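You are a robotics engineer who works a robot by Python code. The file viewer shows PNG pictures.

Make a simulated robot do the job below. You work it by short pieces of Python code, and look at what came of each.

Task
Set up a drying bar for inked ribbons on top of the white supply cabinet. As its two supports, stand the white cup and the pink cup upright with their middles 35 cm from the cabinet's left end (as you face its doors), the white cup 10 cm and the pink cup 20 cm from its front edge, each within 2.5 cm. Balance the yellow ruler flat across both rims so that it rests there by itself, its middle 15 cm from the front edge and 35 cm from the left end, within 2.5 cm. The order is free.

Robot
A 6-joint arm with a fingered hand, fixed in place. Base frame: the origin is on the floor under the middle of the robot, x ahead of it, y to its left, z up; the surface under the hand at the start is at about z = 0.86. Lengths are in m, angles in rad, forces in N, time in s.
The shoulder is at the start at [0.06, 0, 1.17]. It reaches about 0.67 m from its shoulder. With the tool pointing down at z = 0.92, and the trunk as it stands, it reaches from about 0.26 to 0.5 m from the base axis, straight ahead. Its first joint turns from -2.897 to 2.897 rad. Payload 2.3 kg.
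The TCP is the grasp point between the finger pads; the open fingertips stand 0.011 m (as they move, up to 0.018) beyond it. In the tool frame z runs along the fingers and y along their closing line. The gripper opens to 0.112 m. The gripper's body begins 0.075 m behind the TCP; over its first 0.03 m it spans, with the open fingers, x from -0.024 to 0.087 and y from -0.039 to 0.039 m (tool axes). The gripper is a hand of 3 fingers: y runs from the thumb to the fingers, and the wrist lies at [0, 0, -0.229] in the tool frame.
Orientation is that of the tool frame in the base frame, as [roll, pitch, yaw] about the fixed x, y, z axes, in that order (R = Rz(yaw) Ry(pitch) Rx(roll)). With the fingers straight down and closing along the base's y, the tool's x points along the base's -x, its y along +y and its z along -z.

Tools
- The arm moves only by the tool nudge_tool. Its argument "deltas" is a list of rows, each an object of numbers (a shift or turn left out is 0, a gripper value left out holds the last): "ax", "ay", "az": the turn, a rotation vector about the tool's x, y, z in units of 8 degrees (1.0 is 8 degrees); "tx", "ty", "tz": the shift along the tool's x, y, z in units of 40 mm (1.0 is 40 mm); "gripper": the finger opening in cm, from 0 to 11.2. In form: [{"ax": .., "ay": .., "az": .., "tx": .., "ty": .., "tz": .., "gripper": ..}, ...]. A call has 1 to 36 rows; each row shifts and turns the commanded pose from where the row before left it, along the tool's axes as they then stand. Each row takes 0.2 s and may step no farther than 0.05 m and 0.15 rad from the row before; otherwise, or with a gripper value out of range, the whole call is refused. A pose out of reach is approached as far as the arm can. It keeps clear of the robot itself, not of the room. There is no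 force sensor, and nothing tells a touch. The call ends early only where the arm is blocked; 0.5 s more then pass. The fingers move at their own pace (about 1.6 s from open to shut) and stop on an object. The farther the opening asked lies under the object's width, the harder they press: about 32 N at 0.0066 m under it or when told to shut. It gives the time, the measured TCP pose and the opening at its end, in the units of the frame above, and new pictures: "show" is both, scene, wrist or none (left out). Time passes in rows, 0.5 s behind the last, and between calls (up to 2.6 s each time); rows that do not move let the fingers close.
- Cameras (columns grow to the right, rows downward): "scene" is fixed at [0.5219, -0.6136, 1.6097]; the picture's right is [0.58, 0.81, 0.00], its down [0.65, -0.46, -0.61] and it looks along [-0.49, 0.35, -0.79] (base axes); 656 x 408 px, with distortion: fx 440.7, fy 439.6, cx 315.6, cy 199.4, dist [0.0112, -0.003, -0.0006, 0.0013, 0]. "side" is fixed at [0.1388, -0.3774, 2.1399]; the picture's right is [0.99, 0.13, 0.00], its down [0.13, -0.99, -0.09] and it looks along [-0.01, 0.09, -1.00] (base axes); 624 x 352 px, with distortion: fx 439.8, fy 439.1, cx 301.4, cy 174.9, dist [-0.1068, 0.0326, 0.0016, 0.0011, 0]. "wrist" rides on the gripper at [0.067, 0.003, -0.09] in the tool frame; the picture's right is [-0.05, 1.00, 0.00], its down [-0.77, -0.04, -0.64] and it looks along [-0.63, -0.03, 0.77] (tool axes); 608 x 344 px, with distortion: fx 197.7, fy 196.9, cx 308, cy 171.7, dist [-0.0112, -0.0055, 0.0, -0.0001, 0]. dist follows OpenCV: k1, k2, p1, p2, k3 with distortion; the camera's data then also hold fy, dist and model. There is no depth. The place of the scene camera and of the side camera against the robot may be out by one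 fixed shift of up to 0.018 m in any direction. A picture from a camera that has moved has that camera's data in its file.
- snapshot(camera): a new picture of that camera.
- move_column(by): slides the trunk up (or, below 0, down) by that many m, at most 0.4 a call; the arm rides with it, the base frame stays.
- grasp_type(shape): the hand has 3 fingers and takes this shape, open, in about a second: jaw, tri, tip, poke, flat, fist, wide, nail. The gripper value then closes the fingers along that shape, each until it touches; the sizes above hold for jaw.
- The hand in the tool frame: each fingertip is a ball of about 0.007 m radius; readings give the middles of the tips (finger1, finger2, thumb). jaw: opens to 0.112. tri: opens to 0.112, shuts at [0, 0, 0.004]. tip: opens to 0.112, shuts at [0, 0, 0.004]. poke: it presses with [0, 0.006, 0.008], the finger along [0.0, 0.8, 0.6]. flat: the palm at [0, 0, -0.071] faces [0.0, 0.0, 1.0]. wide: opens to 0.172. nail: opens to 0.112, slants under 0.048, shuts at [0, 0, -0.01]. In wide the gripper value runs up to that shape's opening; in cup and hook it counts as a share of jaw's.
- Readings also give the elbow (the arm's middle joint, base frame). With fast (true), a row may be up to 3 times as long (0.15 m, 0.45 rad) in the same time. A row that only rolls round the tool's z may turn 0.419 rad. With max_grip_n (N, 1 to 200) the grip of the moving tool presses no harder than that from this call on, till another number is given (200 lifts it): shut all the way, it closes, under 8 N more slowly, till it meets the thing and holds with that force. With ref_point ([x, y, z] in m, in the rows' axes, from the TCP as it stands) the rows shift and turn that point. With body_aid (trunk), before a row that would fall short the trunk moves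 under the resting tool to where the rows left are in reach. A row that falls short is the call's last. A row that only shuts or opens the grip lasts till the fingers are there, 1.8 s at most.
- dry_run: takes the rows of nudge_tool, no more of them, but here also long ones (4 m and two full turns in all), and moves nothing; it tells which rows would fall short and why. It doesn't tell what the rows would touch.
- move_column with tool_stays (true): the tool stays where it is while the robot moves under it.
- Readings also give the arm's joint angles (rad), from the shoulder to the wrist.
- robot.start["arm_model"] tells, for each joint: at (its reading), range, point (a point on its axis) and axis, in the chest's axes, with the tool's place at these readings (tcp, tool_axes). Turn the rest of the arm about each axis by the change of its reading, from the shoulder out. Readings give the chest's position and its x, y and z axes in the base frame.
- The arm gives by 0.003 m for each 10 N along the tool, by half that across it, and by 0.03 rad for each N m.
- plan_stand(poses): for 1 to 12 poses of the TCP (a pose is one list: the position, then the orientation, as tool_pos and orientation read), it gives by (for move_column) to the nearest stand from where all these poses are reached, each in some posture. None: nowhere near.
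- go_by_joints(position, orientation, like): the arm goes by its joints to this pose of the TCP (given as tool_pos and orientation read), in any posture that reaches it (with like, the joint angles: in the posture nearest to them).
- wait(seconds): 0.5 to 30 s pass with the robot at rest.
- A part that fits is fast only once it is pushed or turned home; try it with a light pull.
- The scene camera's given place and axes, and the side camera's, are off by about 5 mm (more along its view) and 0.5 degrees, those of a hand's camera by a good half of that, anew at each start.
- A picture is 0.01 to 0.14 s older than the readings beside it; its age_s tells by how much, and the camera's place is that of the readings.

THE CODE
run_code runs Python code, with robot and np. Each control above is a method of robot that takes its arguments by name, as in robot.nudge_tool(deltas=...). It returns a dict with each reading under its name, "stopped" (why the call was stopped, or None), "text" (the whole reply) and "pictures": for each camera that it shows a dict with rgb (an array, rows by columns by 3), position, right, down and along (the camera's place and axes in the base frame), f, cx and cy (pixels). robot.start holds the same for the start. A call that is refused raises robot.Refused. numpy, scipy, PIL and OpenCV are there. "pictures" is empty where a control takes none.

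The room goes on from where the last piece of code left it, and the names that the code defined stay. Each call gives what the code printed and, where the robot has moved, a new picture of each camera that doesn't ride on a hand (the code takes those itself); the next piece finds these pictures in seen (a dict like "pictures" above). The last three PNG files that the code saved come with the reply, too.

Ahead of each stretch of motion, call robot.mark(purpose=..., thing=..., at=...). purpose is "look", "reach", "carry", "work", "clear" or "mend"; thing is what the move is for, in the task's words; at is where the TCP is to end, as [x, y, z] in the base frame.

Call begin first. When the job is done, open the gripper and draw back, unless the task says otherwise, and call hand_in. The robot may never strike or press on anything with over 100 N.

Request:
begin()

```text
The code runs in /workdir/runs/start0.
clock: 0.0
tool_pos: [0.024, -0.3061, 1.1417]
orientation: [-3.141, 0.002, 3.142]
finger_gap: 0.1118
shape: jaw
fingertips: [[0.0099, 0.0622, 0.0042], [-0.0103, 0.0614, 0.0055], [-0.0002, -0.0633, 0.0038]]
joint angles: [1.681, 0.297, 0.0, 1.461, -0.499, 1.656, 2.532]
elbow: [0.0511, -0.0934, 1.3815]
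trunk travel left (down, up): [-0.525, 0.065]
chest position: [-0.0025, 0.0008, 1.1697]
chest axes: [[1.0, -0.0002, 0.0013], [0.0002, 1.0, -0.0002], [-0.0013, 0.0002, 1.0]]
at 0 s; pictures: scene, side
```

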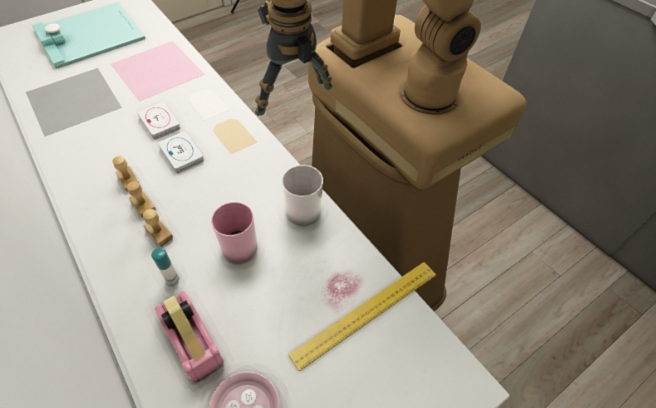

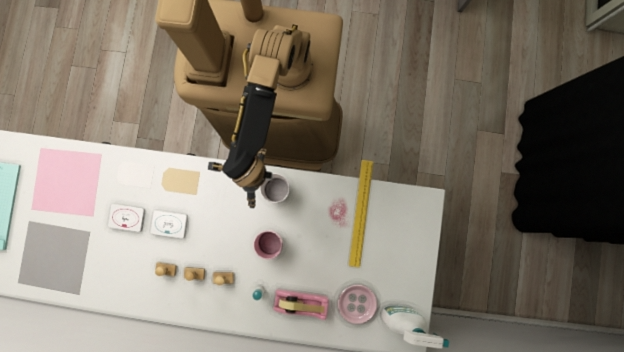

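```python
import json, cv2
from PIL import Image
st=robot.start
for k,v in st.items():
    if k not in('pictures',): print(k, v)
for c,p in st['pictures'].items():
    print(c,{k:v for k,v in p.items() if k!='rgb'})
w=robot.snapshot(camera='wrist')
print(w['text'])
for c,p in w['pictures'].items():
    print(c,{k:v for k,v in p.items() if k!='rgb'})
def save(rgb,name,s=2,box=None):
    im=Image.fromarray(np.asarray(rgb).astype(np.uint8))
    if box: im=im.crop(box)
    im.resize((int(im.width*s),int(im.height*s)),Image.BICUBIC).save(name)
save(st['pictures']['scene']['rgb'],'scene.png',2.5)
save(st['pictures']['side']['rgb'],'side.png',2.5)
save(w['pictures']['wrist']['rgb'],'wrist.png',2.5)
```

```text
stopped None
text clock: 0.0
tool_pos: [0.024, -0.3061, 1.1417]
orientation: [-3.141, 0.002, 3.142]
finger_gap: 0.1118
shape: jaw
fingertips: [[0.0099, 0.0622, 0.0042], [-0.0103, 0.0614, 0.0055], [-0.0002, -0.0633, 0.0038]]
joint angles: [1.681, 0.297, 0.0, 1.461, -0.499, 1.656, 2.532]
elbow: [0.0511, -0.0934, 1.3815]
trunk travel left (down, up): [-0.525, 0.065]
chest position: [-0.0025, 0.0008, 1.1697]
chest axes: [[1.0, -0.0002, 0.0013], [0.0002, 1.0, -0.0002], [-0.0013, 0.0002, 1.0]]
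clock 0.0
tool_pos [0.024, -0.3061, 1.1417]
orientation [-3.141, 0.002, 3.142]
finger_gap 0.1118
shape jaw
fingertips [[0.0099, 0.0622, 0.0042], [-0.0103, 0.0614, 0.0055], [-0.0002, -0.0633, 0.0038]]
joint angles [1.681, 0.297, 0.0, 1.461, -0.499, 1.656, 2.532]
elbow [0.0511, -0.0934, 1.3815]
trunk travel left (down, up) [-0.525, 0.065]
chest position [-0.0025, 0.0008, 1.1697]
chest axes [[1.0, -0.0002, 0.0013], [0.0002, 1.0, -0.0002], [-0.0013, 0.0002, 1.0]]
arm_model {'at': [1.68145, 0.2974, 0.0, 1.46119, -0.49864, 1.65544, 2.5323], 'range': [[-2.86234, 2.86234], [-1.46608, 2.05949], [0.0, 0.0], [0.03491, 2.56563], [-2.86234, 2.86234], [-2.86234, 2.86234], [-3.00197, 3.00197]], 'point': [[0.0614, -0.0002, -0.1412], [0.0615, -0.0003, 0.0], [0.0594, -0.0203, 0.0656], [0.0513, -0.0955, 0.21], [0.0433, -0.167, 0.2268], [0.0277, -0.3073, 0.2], [0.0276, -0.3073, 0.13]], 'axis': [[-0.0013, 0.0002, -1.0], [0.9939, -0.1104, -0.0013], [0.0, 0.0, 0.0], [0.9939, -0.1104, -0.0013], [-0.1087, -0.9764, -0.1868], [0.7094, -0.4954, -0.5013], [-0.0014, 0.0002, -1.0]], 'slides': [False, False, False, False, False, False, False], 'tcp': [0.0274, -0.3072, -0.0287], 'tool_axes': [[-1.0, -0.0001, 0.0014], [-0.0001, 1.0, 0.0002], [-0.0014, 0.0002, -1.0]]}
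scene {'position': array([ 0.5219, -0.6136,  1.6097]), 'right': array([0.5811, 0.8138, 0.    ]), 'down': array([ 0.6467, -0.4617, -0.6072]), 'along': array([-0.4941,  0.3528, -0.7946]), 'f': 440.7, 'cx': 315.6, 'cy': 199.4, 'fy': 439.6, 'dist': array([ 0.0112, -0.003 , -0.0006,  0.0013,  0.    ]), 'model': 'radial', 'age_s': 0.131}
wrist {'position': array([-0.0433, -0.3049,  1.2321]), 'right': array([0.048 , 0.9988, 0.0012]), 'down': array([ 0.7703, -0.0378,  0.6366]), 'along': array([ 0.6359, -0.0296, -0.7712]), 'f': 197.7, 'cx': 308.0, 'cy': 171.7, 'fy': 196.9, 'dist': array([-0.0112, -0.0055,  0.    , -0.0001,  0.    ]), 'model': 'radial', 'age_s': 0.134}
side {'position': array([ 0.1388, -0.3774,  2.1399]), 'right': array([0.9917, 0.1288, 0.    ]), 'down': array([ 0.1283, -0.9875, -0.0914]), 'along': array([-0.0118,  0.0907, -0.9958]), 'f': 439.8, 'cx': 301.4, 'cy': 174.9, 'fy': 439.1, 'dist': array([-0.1068,  0.0326,  0.0016,  0.0011,  0.    ]), 'model': 'radial', 'age_s': 0.11}
taken
wrist {'position': array([-0.0433, -0.3049,  1.2321]), 'right': array([0.048 , 0.9988, 0.0012]), 'down': array([ 0.7703, -0.0378,  0.6366]), 'along': array([ 0.6359, -0.0296, -0.7712]), 'f': 197.7, 'cx': 308.0, 'cy': 171.7, 'fy': 196.9, 'dist': array([-0.0112, -0.0055,  0.    , -0.0001,  0.    ]), 'model': 'radial', 'age_s': 0.134}
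at 0 s; pictures: scene.png, side.png, wrist.png
```

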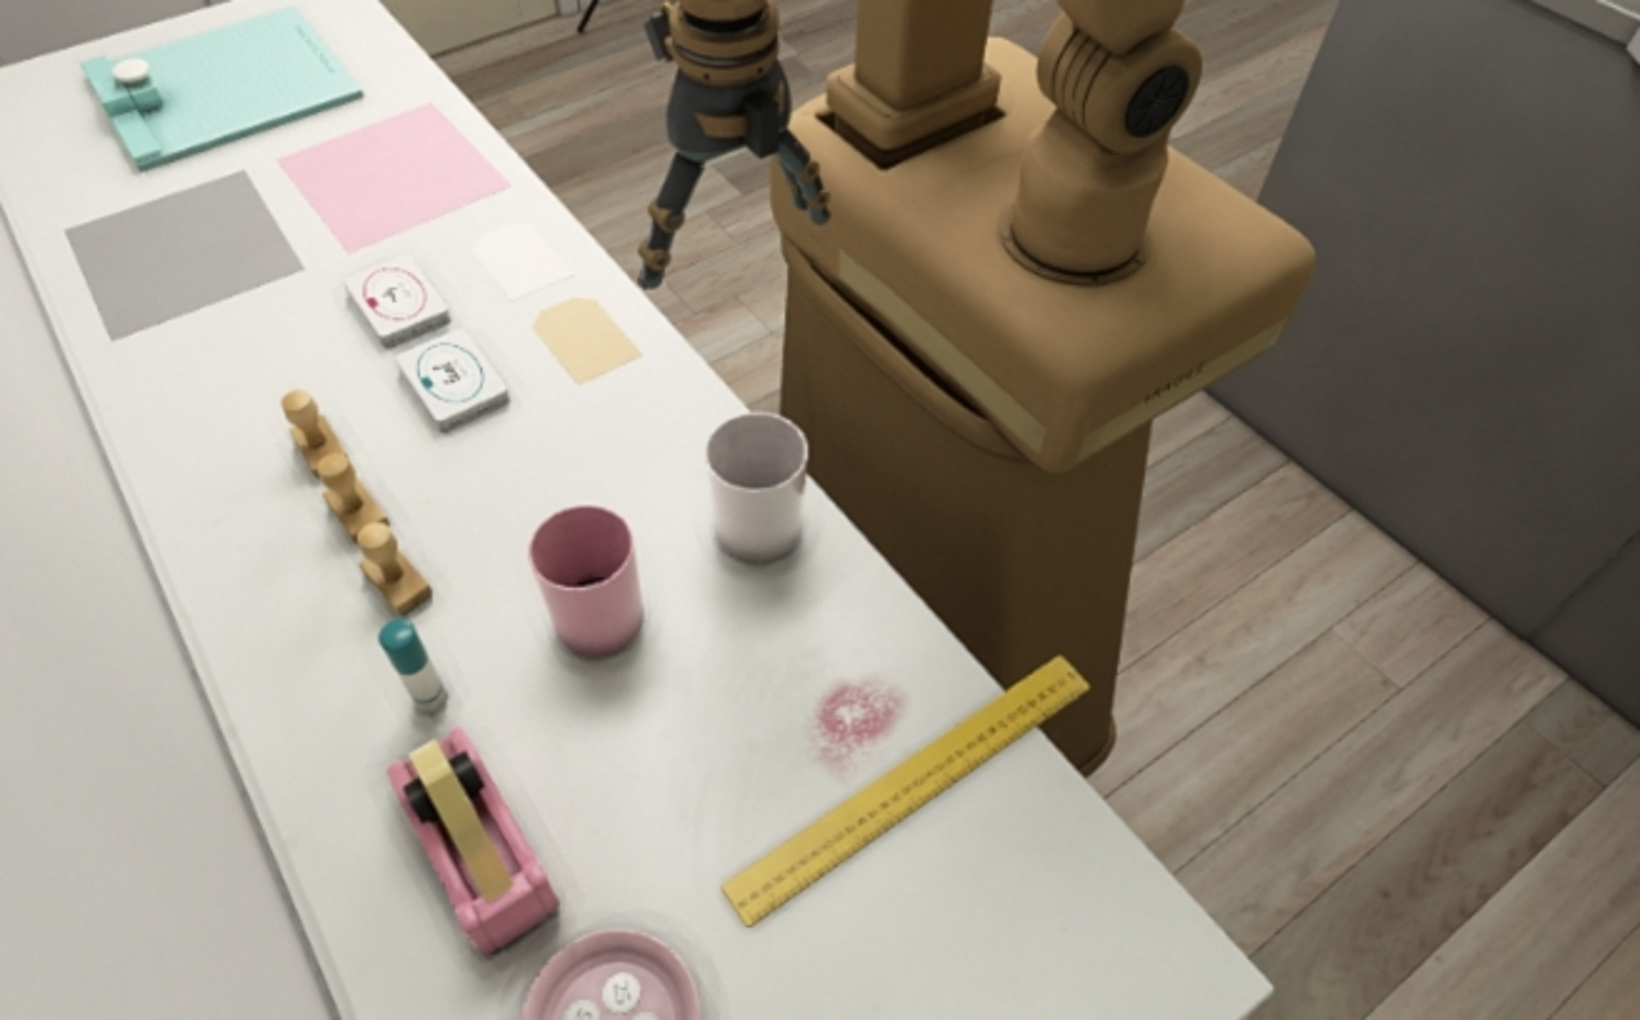

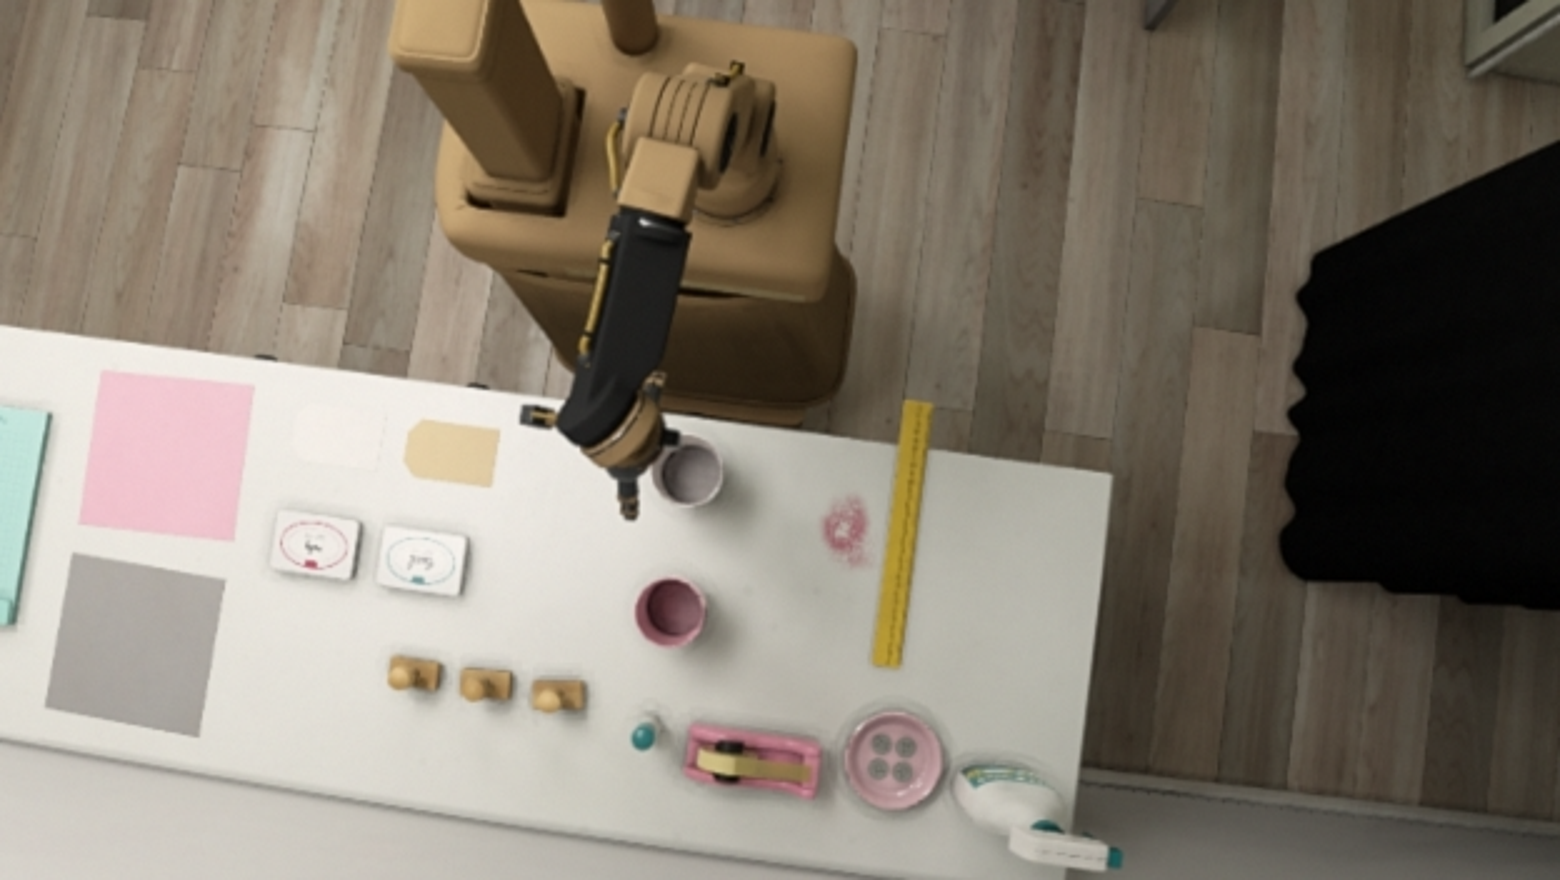

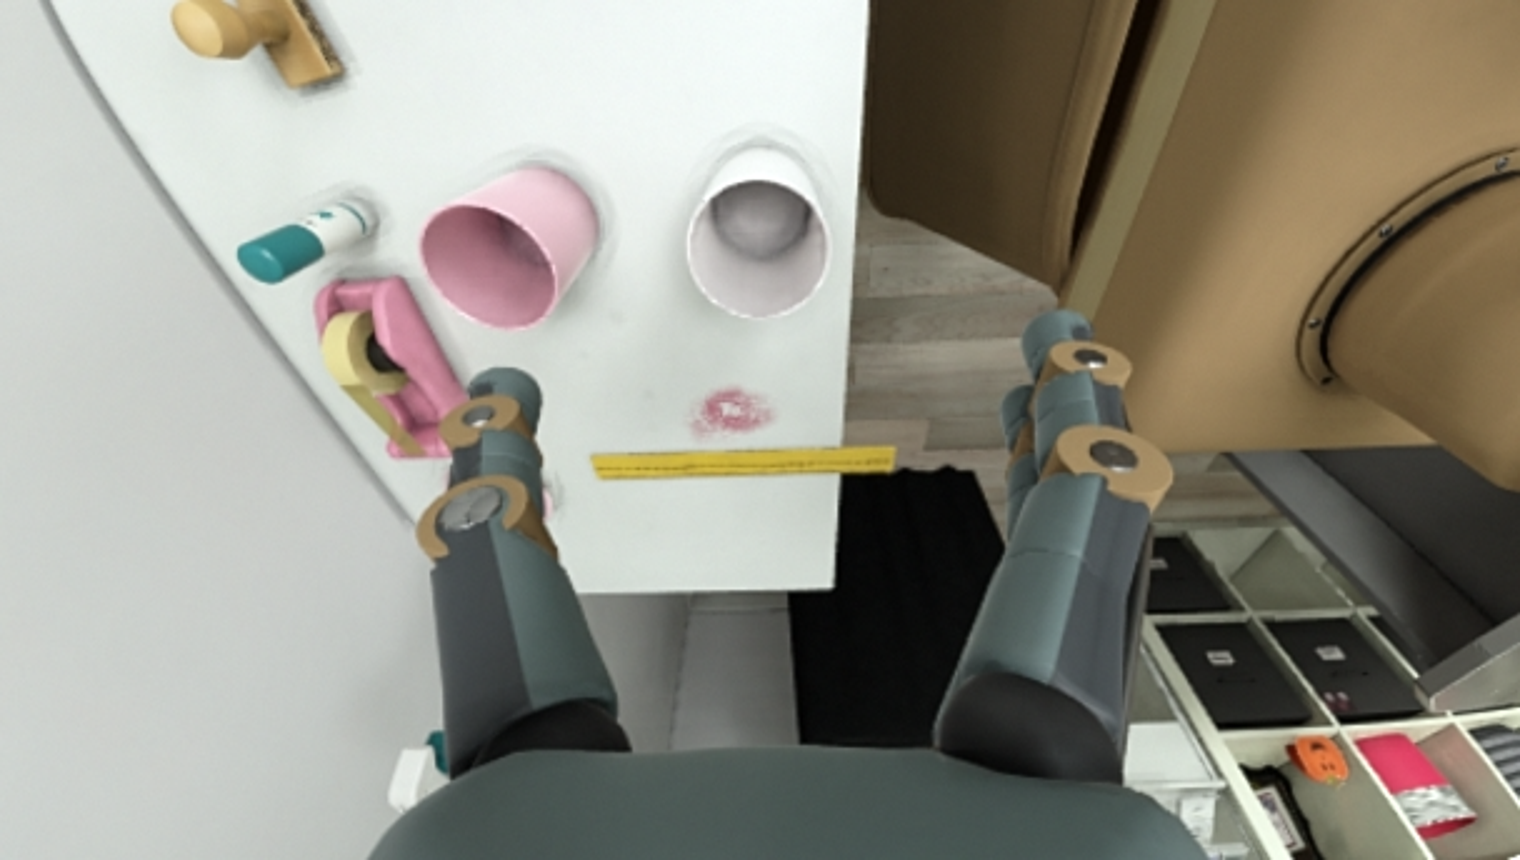

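```python
P0=dict(st['pictures']); P0['wrist']=w['pictures']['wrist']
def K(p): return np.array([[p['f'],0,p['cx']],[0,p.get('fy',p['f']),p['cy']],[0,0,1.]])
def Rm(p): return np.array([p['right'],p['down'],p['along']],float)
def ray(p,uv):
    n=cv2.undistortPoints(np.array([[uv]],float),K(p),np.array(p['dist'],float))[0,0]
    d=Rm(p).T@np.array([n[0],n[1],1.]); return np.array(p['position'],float),d/np.linalg.norm(d)
def onz(p,uv,z):
    o,d=ray(p,uv); return o+d*(z-o[2])/d[2]
def proj(p,X):
    X=np.atleast_2d(np.array(X,float)); c=(X-np.array(p['position']))@Rm(p).T
    return cv2.projectPoints(c,np.zeros(3),np.zeros(3),K(p),np.array(p['dist'],float))[0][:,0]
def tri(obs):
    A=np.zeros((3,3));b=np.zeros(3)
    for p,uv in obs:
        o,d=ray(p,uv);M=np.eye(3)-np.outer(d,d);A+=M;b+=M@o
    X=np.linalg.solve(A,b)
    return X,[np.round(proj(p,X)[0]-uv,1) for p,uv in obs]
def zoom(p,name,box,s=6,pts=None,grid=10):
    rgb=p['rgb'] if isinstance(p,dict) else p
    x0,y0,x1,y1=box
    im=cv2.resize(np.ascontiguousarray(np.asarray(rgb).astype(np.uint8)[y0:y1,x0:x1]),None,fx=s,fy=s,interpolation=cv2.INTER_CUBIC)
    if grid:
        for x in range((x0//grid+1)*grid,x1,grid):
            X=int((x-x0+.5)*s); cv2.line(im,(X,0),(X,8),(255,0,0),1); cv2.putText(im,str(x),(X-12,20),0,.35,(255,0,0),1)
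        for y in range((y0//grid+1)*grid,y1,grid):
            Y=int((y-y0+.5)*s); cv2.line(im,(0,Y),(8,Y),(255,0,0),1); cv2.putText(im,str(y),(10,Y+4),0,.35,(255,0,0),1)
    if pts is not None:
        for u,v in pts:
            cv2.circle(im,(int((u-x0+.5)*s),int((v-y0+.5)*s)),2,(0,0,255),-1)
    Image.fromarray(im).save(name)
zoom(P0['scene'],'a.png',(200,150,520,408),4)
zoom(P0['side'],'b.png',(240,140,460,300),6)
zoom(P0['wrist'],'c.png',(150,40,380,250),6)
```

```text
at 0 s; pictures: a.png, b.png, c.png
```

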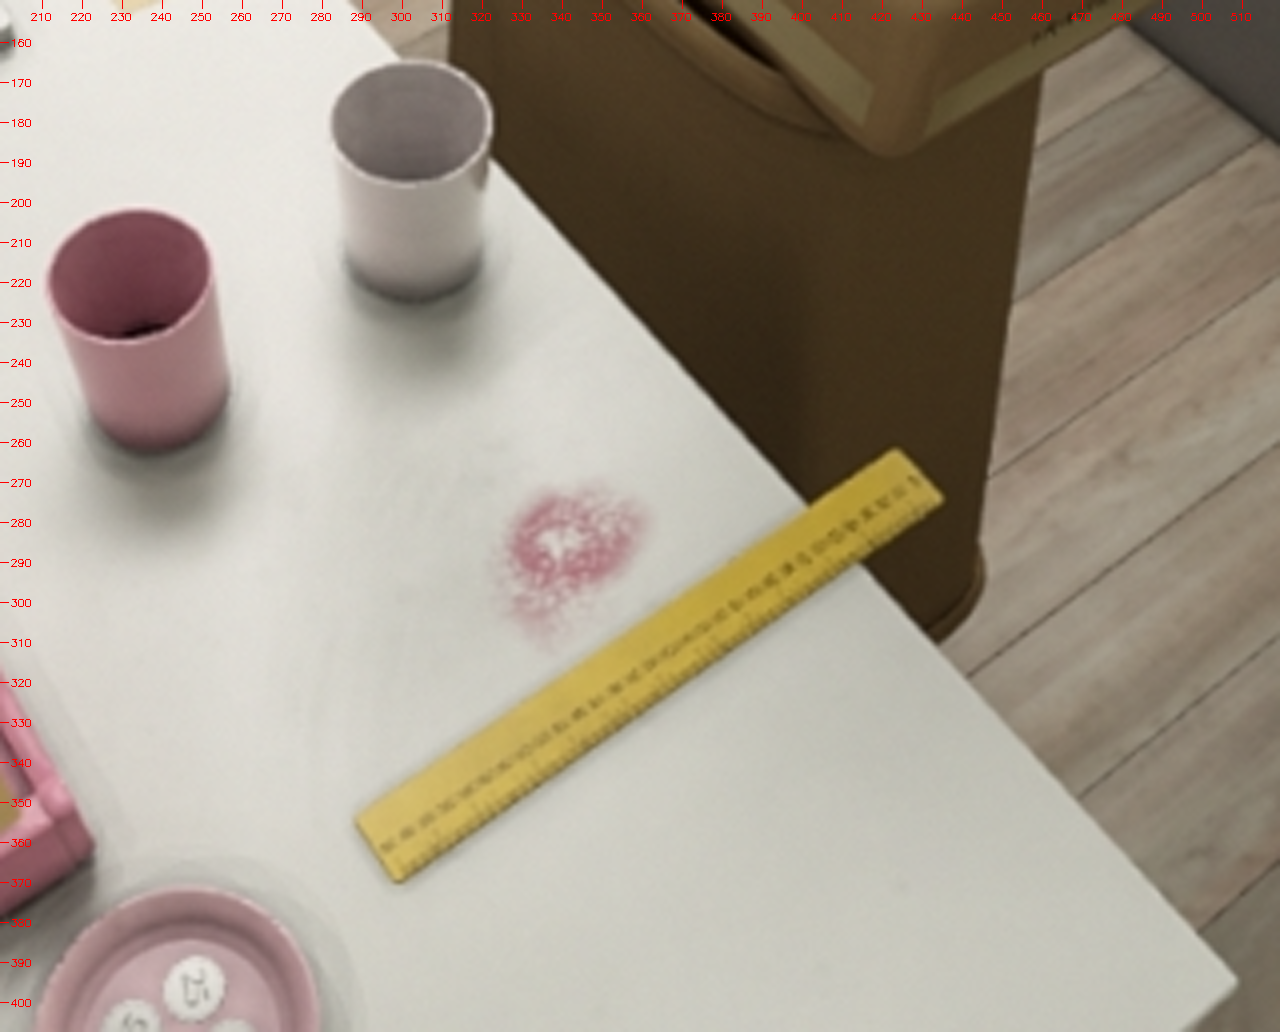

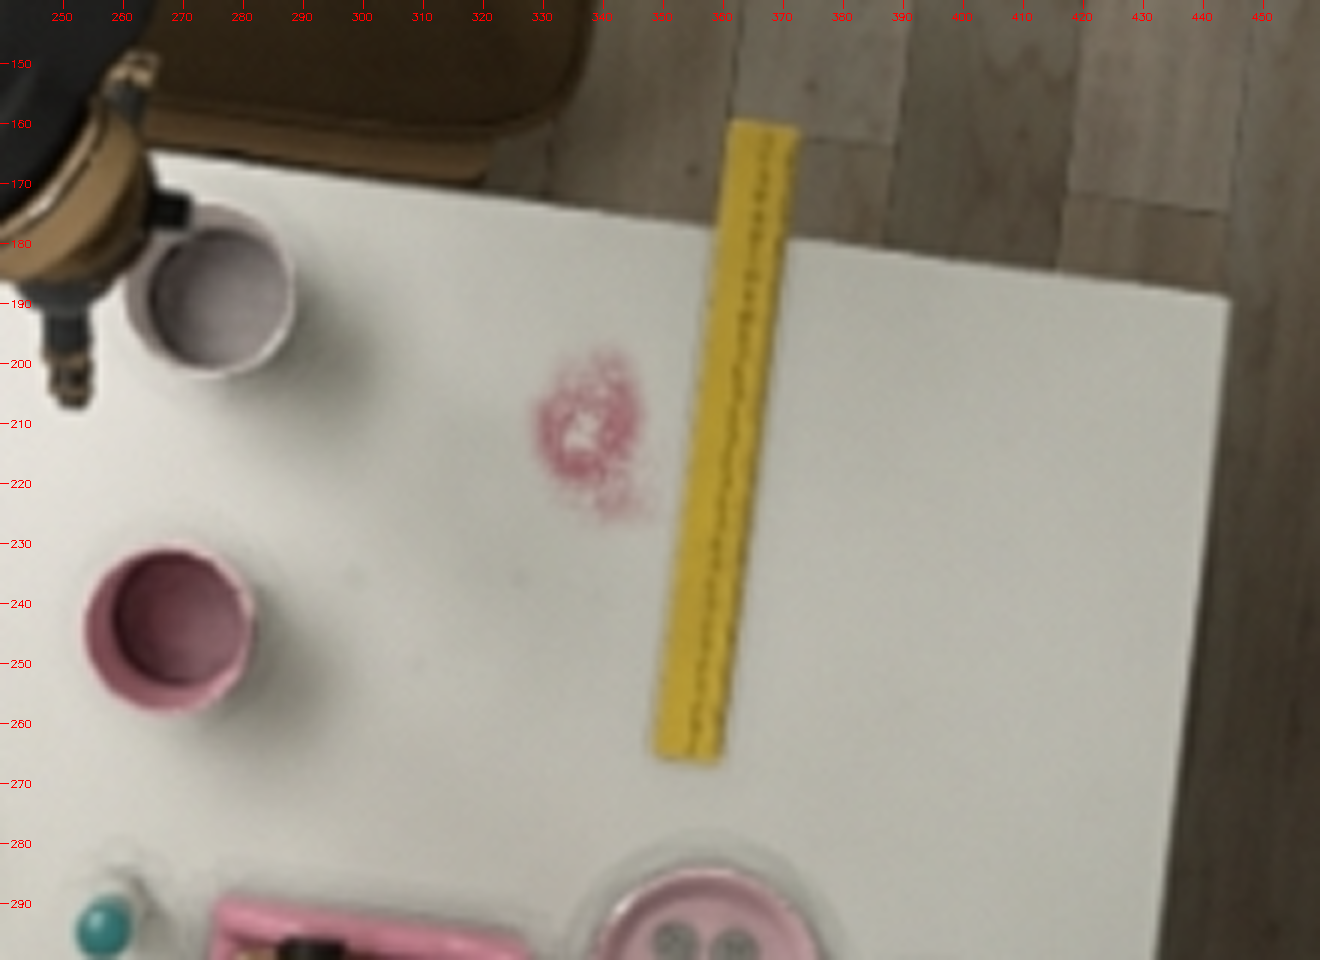

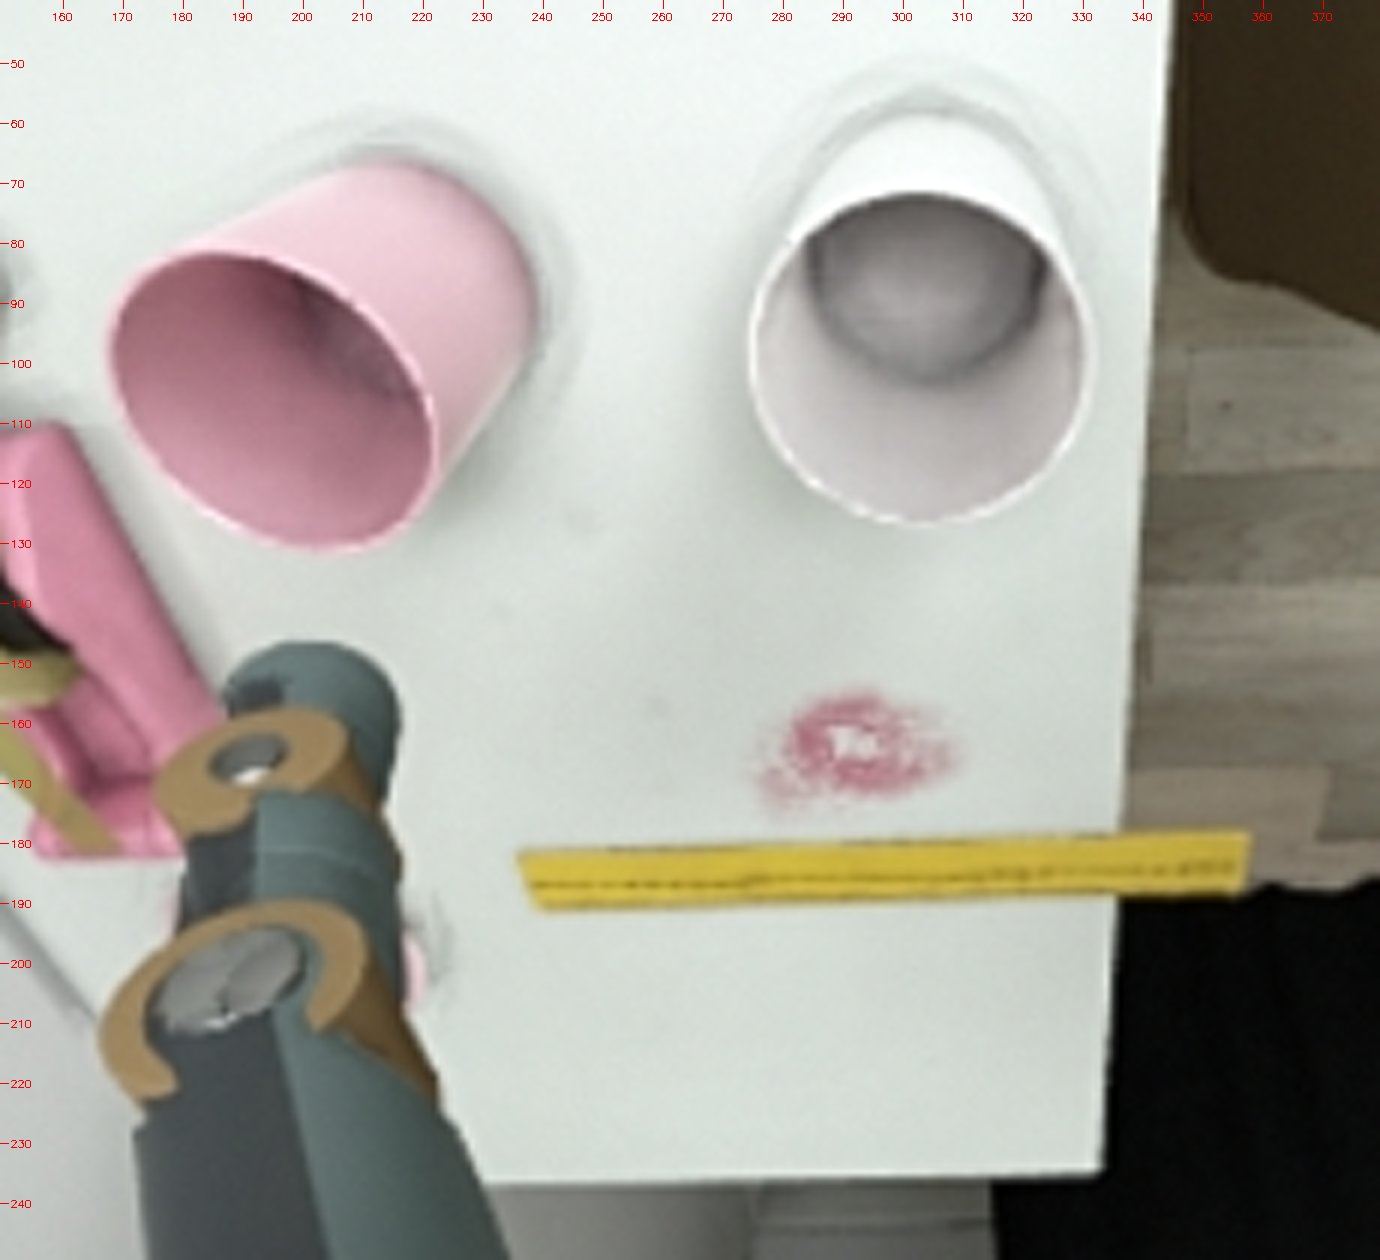

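```python
obs={'corner':dict(scene=(509.25,395.0),side=(444.5,189.2),wrist=(333.3,235)),
'A':dict(scene=(288.0,354.75),side=(348,266),wrist=(235.5,181.3)),
'B':dict(scene=(299.0,370.5),side=(359.5,267.2),wrist=(239,191.3)),
'C':dict(scene=(435.75,274.0),side=(372.7,160.5),wrist=(357,188.7)),
'D':dict(scene=(423.75,261.25),side=(361.2,159.3),wrist=(358,177.8)),
'stain':dict(scene=(340,285),side=(336.5,211.5),wrist=(291.7,163.2))}
for k,o in obs.items():
    print(k)
    print('  all',tri([(P0[c],np.array(uv)) for c,uv in o.items()]))
    print('  sc+si',tri([(P0[c],np.array(o[c])) for c in('scene','side')])[0].round(4))
    for c,uv in o.items(): print('   ',c,onz(P0[c],uv,0.86).round(4))
from scipy.spatial.transform import Rotation as Rot
def Rof(r): return Rot.from_euler('xyz',r['orientation']).as_matrix()
tips=np.array(st['tool_pos'])+np.array(st['fingertips'])@Rof(st).T
print(tips)
zoom(P0['scene'],'a.png',(230,0,360,130),8,proj(P0['scene'],tips))
zoom(P0['side'],'b.png',(190,120,310,230),8,proj(P0['side'],tips))
zoom(P0['wrist'],'c.png',(150,100,480,250),4,proj(P0['wrist'],tips))
```

```text
corner
  all (array([ 0.55350863, -0.24890653,  0.84915736]), [array([ 1. , -2.5]), array([1. , 0.7]), array([-0.6, -0.8])])
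  sc+si [ 0.5557 -0.2455  0.8322]
    scene [ 0.5546 -0.2585  0.86  ]
    side [ 0.5468 -0.2483  0.86  ]
    wrist [ 0.5417 -0.2482  0.86  ]
A
  all (array([ 0.29332558, -0.50831214,  0.8508444 ]), [array([ 0.1, -1. ]), array([0.4, 0.8]), array([ 0.5, -0.3])])
  sc+si [ 0.2925 -0.5076  0.8425]
    scene [ 0.2974 -0.5106  0.86  ]
    side [ 0.2907 -0.5053  0.86  ]
    wrist [ 0.2863 -0.505   0.86  ]
B
  all (array([ 0.32667573, -0.50759132,  0.85413577]), [array([ 0.4, -1.2]), array([0.5, 0.9]), array([ 0.4, -0.4])])
  sc+si [ 0.3259 -0.507   0.8442]
    scene [ 0.3295 -0.51    0.86  ]
    side [ 0.3241 -0.5045  0.86  ]
    wrist [ 0.3224 -0.5059  0.86  ]
C
  all (array([ 0.32972451, -0.19277228,  0.85463434]), [array([ 0.7, -1.6]), array([0.9, 0.8]), array([-0.3, -1. ])])
  sc+si [ 0.3284 -0.1891  0.8419]
    scene [ 0.3328 -0.1993  0.86  ]
    side [ 0.3259 -0.1916  0.86  ]
    wrist [ 0.328  -0.1932  0.86  ]
D
  all (array([ 0.29546044, -0.19225622,  0.85109292]), [array([-0.1, -0.9]), array([0.8, 0.4]), array([ 0.1, -0.6])])
  sc+si [ 0.2943 -0.1896  0.8432]
    scene [ 0.2997 -0.1985  0.86  ]
    side [ 0.2919 -0.1925  0.86  ]
    wrist [ 0.2896 -0.1949  0.86  ]
stain
  all (array([ 0.24110168, -0.35606951,  0.85055378]), [array([ 0.2, -0.9]), array([0.5, 0.9]), array([ 0.6, -0.5])])
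  sc+si [ 0.2395 -0.3539  0.8415]
    scene [ 0.2459 -0.3607  0.86  ]
    side [ 0.2384 -0.3537  0.86  ]
    wrist [ 0.2356 -0.3563  0.86  ]
[[ 0.01408316 -0.24390653  1.13744335]
 [ 0.03428604 -0.24469908  1.13618422]
 [ 0.02423331 -0.36940215  1.13793792]]
at 0 s; pictures: a.png, b.png, c.png
```

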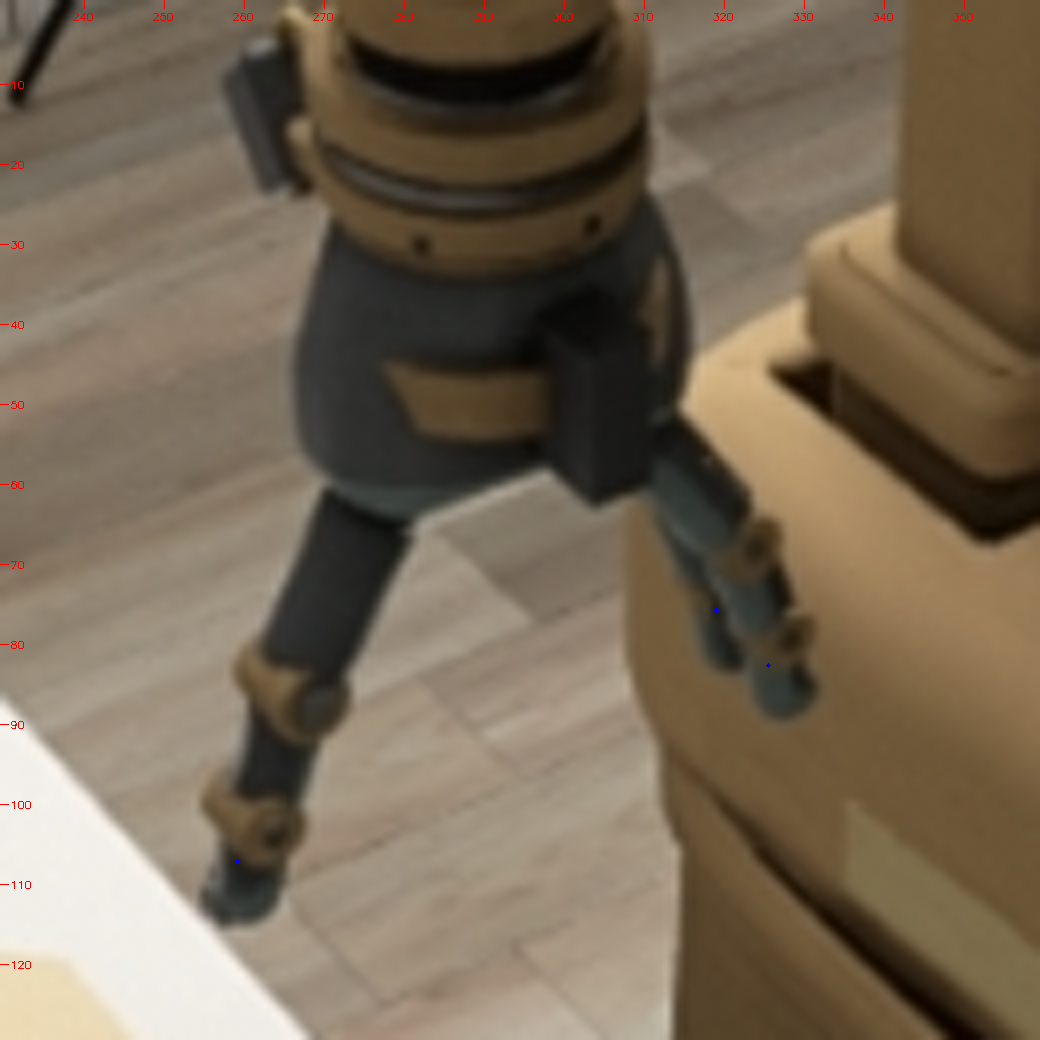

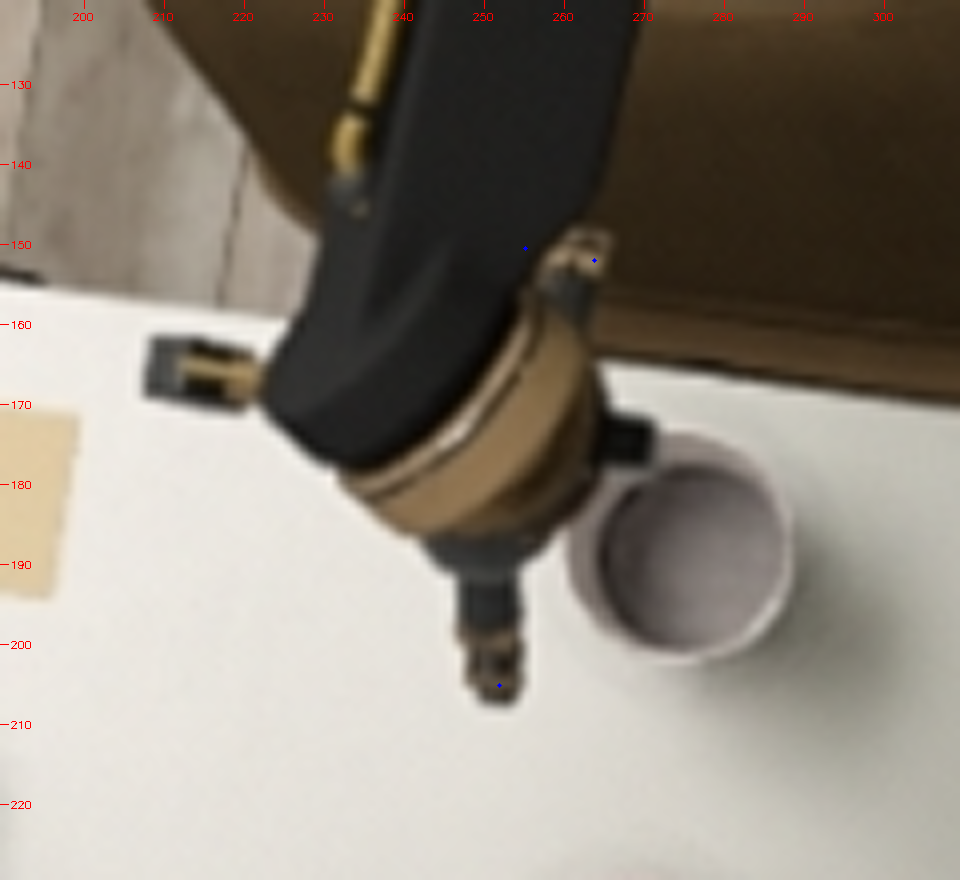

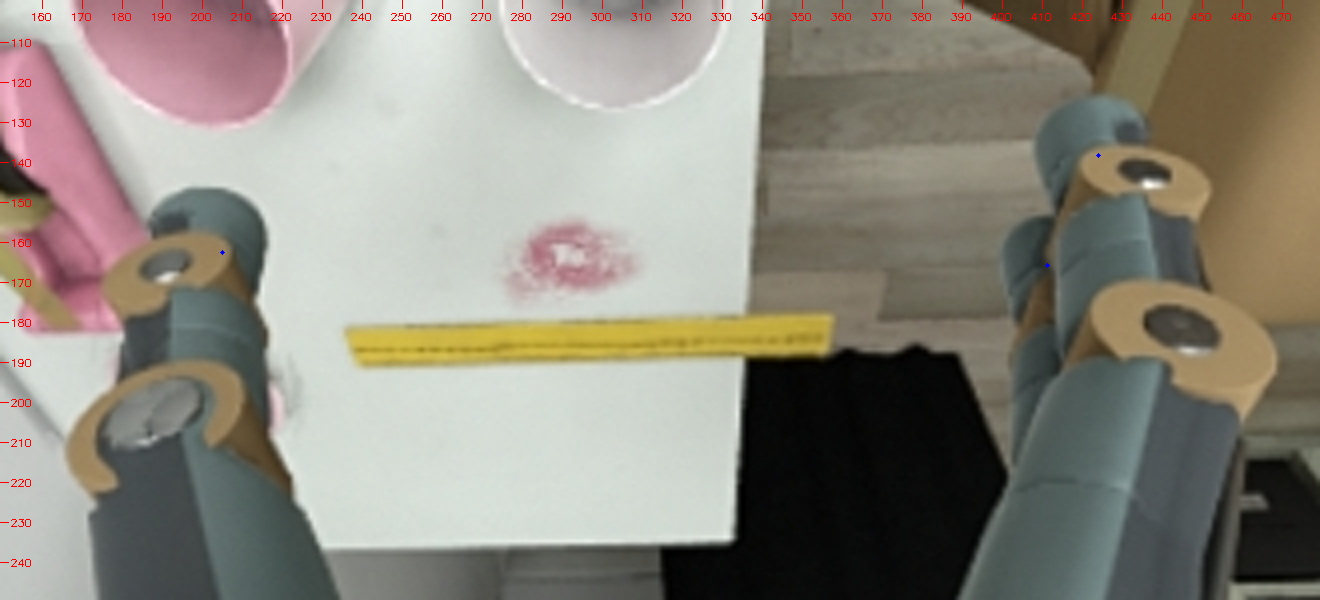

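```python
from scipy.optimize import least_squares
def cv_(pts,x0,y0,s): return [(x0+X/s-.5,y0+Y/s-.5) for X,Y in pts]
rim={'W':{'wrist':cv_([(752,360),(790,243),(920,190),(1040,243),(1090,355),(1040,475),(920,521),(815,483)],150,40,6),
 'scene':cv_([(333,122),(355,80),(415,60),(470,80),(491,122),(465,168),(410,183),(355,165)],200,150,4),
 'side':cv_([(293,290),(270,350),(210,375),(150,350),(128,295),(215,204),(272,230)],240,140,6)},
 'P':{'wrist':cv_([(109,350),(140,280),(215,252),(330,285),(400,350),(436,440),(405,520),(325,549),(215,515),(140,440)],150,40,6),
 'scene':cv_([(49,280),(75,232),(138,210),(195,228),(211,266),(185,320),(122,343),(68,325)],200,150,4),
 'side':cv_([(85,630),(108,570),(168,545),(230,570),(253,628),(228,688),(168,711),(108,688)],240,140,6)}}
base={'W':{'scene':cv_([(412,301),(365,285),(460,285)],200,150,4)},'P':{'scene':cv_([(155,454),(110,440),(205,432)],200,150,4),'wrist':cv_([(400,158),(500,215),(540,305)],150,40,6)}}
tipobs={'scene':[(2,(259.5,110.2)),(1,(327.3,85.0)),(0,(320.6,79.5))],'side':[(2,(251.3,204.3))],
        'wrist':[(2,(201.5,160.5)),(0,(422.3,137.3))]}
def adj(p,x):
    q=dict(p); R=Rot.from_rotvec(x[3:6]).as_matrix()
    q['position']=np.array(p['position'])+x[:3]
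    for k in('right','down','along'): q[k]=R@np.array(p[k])
    return q
def circ_res(p,uv,c,r):
    X=onz(p,uv,c[2]); v=X[:2]-c[:2]; Y=np.r_[c[:2]+r*v/np.linalg.norm(v),c[2]]
    Y2=Y+np.array([-v[1],v[0],0])/np.linalg.norm(v)*1e-3
    a,b=proj(p,[Y,Y2]); t=(b-a)/np.linalg.norm(b-a); d=np.array(uv)-a
    return d[0]*t[1]-d[1]*t[0]
names=list(obs)
def unpack(x):
    sh=x[18:21]
    C={'scene':adj(P0['scene'],x[0:6]+np.r_[sh,0,0,0]),'side':adj(P0['side'],x[6:12]+np.r_[sh,0,0,0]),'wrist':adj(P0['wrist'],x[12:18])}
    z=x[21]; pts={k:np.r_[x[22+2*i:24+2*i],z+(0.002 if k in 'ABCD' else 0)] for i,k in enumerate(names)}
    y=x[34:]
    return C,z,pts,{'W':y[0:5],'P':y[5:10]}
def res(x):
    C,z,pts,cups=unpack(x); r=[]
    for k,o in obs.items():
        for c,uv in o.items(): r+=list((proj(C[c],pts[k])[0]-uv)/0.4)
    for k in 'WP':
        cx,cy,h,rr,rb=cups[k]
        for c,l in rim[k].items(): r+=[circ_res(C[c],uv,np.array([cx,cy,z+h]),rr)/0.5 for uv in l]
        for c,l in base[k].items(): r+=[circ_res(C[c],uv,np.array([cx,cy,z+0.001]),rb)/0.8 for uv in l]
    for c,l in tipobs.items():
        for i,uv in l: r+=list((proj(C[c],tips[i])[0]-uv)/(2.0 if c=='wrist' else 0.8))
    r+=list(x[0:3]/0.004)+list(x[3:6]/0.006)+list(x[6:9]/0.004)+list(x[9:12]/0.006)+list(x[12:15]/0.002)+list(x[15:18]/0.004)+list(x[18:21]/0.008)
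    r.append((z-0.86)/0.01)
    return np.array(r)
x0=np.r_[np.zeros(21),0.855,np.concatenate([onz(P0['side'],obs[k]['side'],0.855)[:2] for k in names]),0.07,-0.31,0.09,0.038,0.034,0.07,-0.46,0.09,0.038,0.034]
s=least_squares(res,x0,x_scale=0.01)
C0,zt,pts,cups=unpack(s.x)
np.set_printoptions(precision=4,suppress=True,linewidth=150)
print(s.cost,s.x[:21]);print(zt,pts,cups)
sd=np.sqrt(np.diag(np.linalg.inv(s.jac.T@s.jac)));print(sd[21:])
XS=s.x.copy()
# edges
for c,l in {'side':[(0,130.5),(100,142.5),(200,154.3),(300,169),(340,174.3),(400,182.7),(444.5,189.2),(440,233),(432.5,299),(426,350)],'scene':[(152,0),(299,163.5),(323,189),(401,275),(470,350),(509.25,395),(492,407.5)],'wrist':[(344.5,40),(341,100),(337,170),(333.3,235),(232,236.5)]}.items():
    for uv in l: print(c,uv,onz(C0[c],uv,zt))
```

```text
25.246264103745215 [-0.0022  0.0022 -0.0004  0.0015 -0.0035  0.0064  0.0013 -0.0019  0.0011 -0.0015 -0.0018  0.0014  0.0015  0.0023 -0.0002 -0.004  -0.001  -0.0015
 -0.0034  0.0015  0.0029]
0.8569933447485307 {'corner': array([ 0.5495, -0.2498,  0.857 ]), 'A': array([ 0.2921, -0.5069,  0.859 ]), 'B': array([ 0.3252, -0.5063,  0.859 ]), 'C': array([ 0.327 , -0.1934,  0.859 ]), 'D': array([ 0.2928, -0.1937,  0.859 ]), 'stain': array([ 0.2395, -0.356 ,  0.857 ])} {'W': array([ 0.0567, -0.3152,  0.1015,  0.0386,  0.037 ]), 'P': array([ 0.0589, -0.4691,  0.1009,  0.0367,  0.0352])}
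[0.0024 0.0034 0.0019 0.002  0.0016 0.0021 0.0017 0.0021 0.0016 0.002  0.0016 0.0017 0.0012 0.0009 0.0008 0.0013 0.0003 0.0013 0.001  0.0012 0.0013
 0.0003 0.0008]
side (0, 130.5) [-0.8272 -0.246   0.857 ]
side (100, 142.5) [-0.4943 -0.2438  0.857 ]
side (200, 154.3) [-0.183  -0.2407  0.857 ]
side (300, 169) [ 0.1172 -0.2458  0.857 ]
side (340, 174.3) [ 0.2359 -0.246   0.857 ]
side (400, 182.7) [ 0.4148 -0.2475  0.857 ]
side (444.5, 189.2) [ 0.5492 -0.2493  0.857 ]
side (440, 233) [ 0.5494 -0.3794  0.857 ]
side (432.5, 299) [ 0.5492 -0.5728  0.857 ]
side (426, 350) [ 0.5482 -0.7215  0.857 ]
scene (152, 0) [-0.9292 -0.2428  0.857 ]
scene (299, 163.5) [-0.0588 -0.2484  0.857 ]
scene (323, 189) [ 0.0337 -0.2471  0.857 ]
scene (401, 275) [ 0.2894 -0.2483  0.857 ]
scene (470, 350) [ 0.4636 -0.2479  0.857 ]
scene (509.25, 395) [ 0.5497 -0.2506  0.857 ]
scene (492, 407.5) [ 0.5464 -0.2876  0.857 ]
wrist (344.5, 40) [-0.002  -0.2474  0.857 ]
wrist (341, 100) [ 0.0942 -0.2478  0.857 ]
wrist (337, 170) [ 0.2659 -0.2479  0.857 ]
wrist (333.3, 235) [ 0.5486 -0.2478  0.857 ]
wrist (232, 236.5) [ 0.5428 -0.5915  0.857 ]
at 0 s; pictures: none, as the robot has not moved
```

```python
ZT=0.857
XT=0.549-0.35; YF=-0.248
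def Rtool(yaw_deg=90,tilt_deg=0):
    # start orientation turned about base z by yaw; tilt leans the fingers toward -y
    R0=np.diag([-1.,1,-1])
    return Rot.from_euler('x',-tilt_deg,degrees=True).as_matrix()@Rot.from_euler('z',yaw_deg,degrees=True).as_matrix()@R0
def rpy(R): return Rot.from_matrix(R).as_euler('xyz').tolist()
print(Rtool(90,15))
cmd={'p':np.array(st['tool_pos']),'R':Rof(st)}
def rows_from(poses,grips=None,start=None):
    p,R=(cmd['p'],cmd['R']) if start is None else start
    rows=[]
    for i,(q,Q) in enumerate(poses):
        t=R.T@(np.array(q)-p)/0.04; a=Rot.from_matrix(R.T@Q).as_rotvec()/np.radians(8)
        row=dict(tx=float(t[0]),ty=float(t[1]),tz=float(t[2]),ax=float(a[0]),ay=float(a[1]),az=float(a[2]))
        if grips is not None and grips[i] is not None: row['gripper']=float(grips[i])
        rows.append(row); p,R=np.array(q),Q
    return rows
def path(wps,v=0.03,wv=0.12,blend=0.02,start=None,acc=3):
    """wps: list of (pos,R); rounded corners, eased ends; returns one pose per row"""
    W=[(cmd['p'],cmd['R']) if start is None else start]+[(np.array(p,float),R) for p,R in wps]
    Rr=W[0][1]; S=[]
    V=[np.r_[p,Rot.from_matrix(R@Rr.T).as_rotvec()] for p,R in W]
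    pts=[V[0]]
    for i in range(1,len(V)-1):
        a,b,c=V[i-1],V[i],V[i+1]
        f1=min(.5,blend/max(np.linalg.norm((b-a)[:3]),1e-6)); f2=min(.5,blend/max(np.linalg.norm((c-b)[:3]),1e-6))
        A=b+(a-b)*f1; B=b+(c-b)*f2
        for t in np.linspace(0,1,15): pts.append((1-t)**2*A+2*t*(1-t)*b+t*t*B)
    pts.append(V[-1]); pts=np.array(pts); d=np.diff(pts,axis=0)
    L=np.r_[0,np.cumsum(np.maximum(np.linalg.norm(d[:,:3],axis=1)/v,np.linalg.norm(d[:,3:],axis=1)/wv)+1e-9)]
    n=1
    while True:
        k=np.arange(n); sp=np.minimum(1,np.minimum((k+1)/acc,(n-k)/(acc+1)))
        if sp.sum()>=L[-1]: break
        n+=1
    ss=np.cumsum(sp)/sp.sum()*L[-1]
    out=[]
    for s_ in ss:
        x=np.array([np.interp(s_,L,pts[:,j]) for j in range(6)])
        out.append((x[:3],Rot.from_rotvec(x[3:]).as_matrix()@Rr))
    return out
def brief(r):
    print({k:r.get(k) for k in('stopped','clock','tool_pos','orientation','finger_gap','fingertips','joint angles','chest position')})
def go(poses,grips=None,**kw):
    r=robot.nudge_tool(deltas=rows_from(poses,grips),**kw)
    cmd['p'],cmd['R']=np.array(poses[-1][0]),poses[-1][1]
    brief(r)
    print('err',np.array(r['tool_pos'])-cmd['p'],Rot.from_matrix(Rof(r)@cmd['R'].T).as_rotvec())
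    return r
Wc=cups['W'][:2];Pc=cups['P'][:2]
R90=Rtool(90);R15=Rtool(90,15)
test=[([*Wc,1.0],R90),([*Wc,0.935],R90),([XT,-0.348,0.95],R90),([XT,-0.348,1.0],R90),([Pc[0],Pc[1]+0.017,1.0],R15),([*Pc,0.935],R15),([XT,-0.448,0.955],R15),([XT,-0.43,1.0],R15),([0.309,-0.35,1.0],R90),([0.309,-0.35,0.86],R90),([0.309,-0.35,0.99],R90),([XT,-0.398,0.99],R90),([XT,-0.398,0.96],R90),([XT,-0.398,1.04],R90)]
print(robot.dry_run(deltas=rows_from(test))['text'])
print(robot.plan_stand(poses=[list(map(float,p))+rpy(R) for p,R in test[1:13]])['text'])
# robot platform corner
print(tri([(C0['scene'],np.array((428,150.))),(C0['side'],np.array((327,117.)))]))
```

```text
[[-0.     -1.      0.    ]
 [-0.9659  0.     -0.2588]
 [ 0.2588 -0.     -0.9659]]
every row is in reach
fingertips at the last pose, as now bent (base frame): [[0.138, -0.409, 1.034], [0.138, -0.389, 1.034], [0.263, -0.399, 1.035]]
by: None
(array([ 0.1734, -0.1165,  1.0215]), [array([-1.5,  0. ]), array([ 0.8, -0.7])])
at 0 s; pictures: scene, side
```

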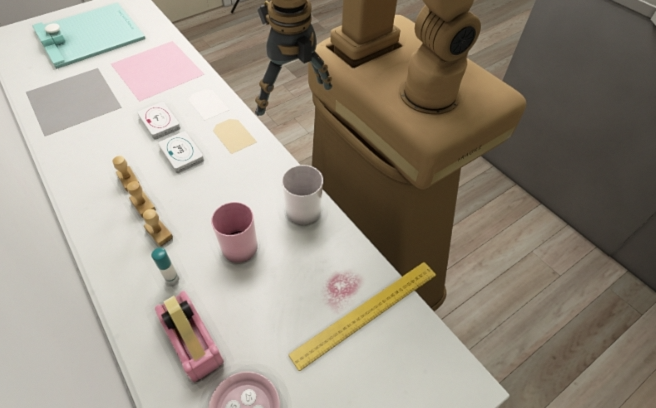

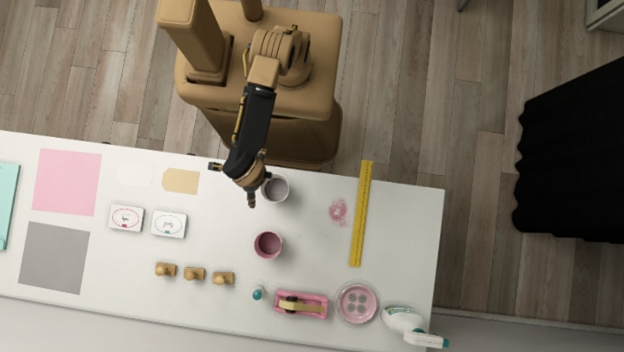

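```python
for p,R in test[1:13]:
    print(np.round(p,3),robot.plan_stand(poses=[list(map(float,p))+rpy(R)])['text'])
for y in(-0.35,-0.345,-0.34,-0.335,-0.33,-0.32):
    print(y,robot.plan_stand(poses=[[0.309,y,0.86]+rpy(R90)])['text'])
```

```text
[ 0.057 -0.315  0.935] by: 0.0
[ 0.199 -0.348  0.95 ] by: 0.0
[ 0.199 -0.348  1.   ] by: 0.0
[ 0.059 -0.452  1.   ] by: 0.0
[ 0.059 -0.469  0.935] by: 0.0
[ 0.199 -0.448  0.955] by: 0.0
[ 0.199 -0.43   1.   ] by: 0.0
[ 0.309 -0.35   1.   ] by: None
[ 0.309 -0.35   0.86 ] by: None
[ 0.309 -0.35   0.99 ] by: None
[ 0.199 -0.398  0.99 ] by: None
[ 0.199 -0.398  0.96 ] by: None
-0.35 by: None
-0.345 by: None
-0.34 by: -0.1
-0.335 by: -0.1
-0.33 by: -0.1
-0.32 by: -0.1
at 0 s; pictures: scene, side
```

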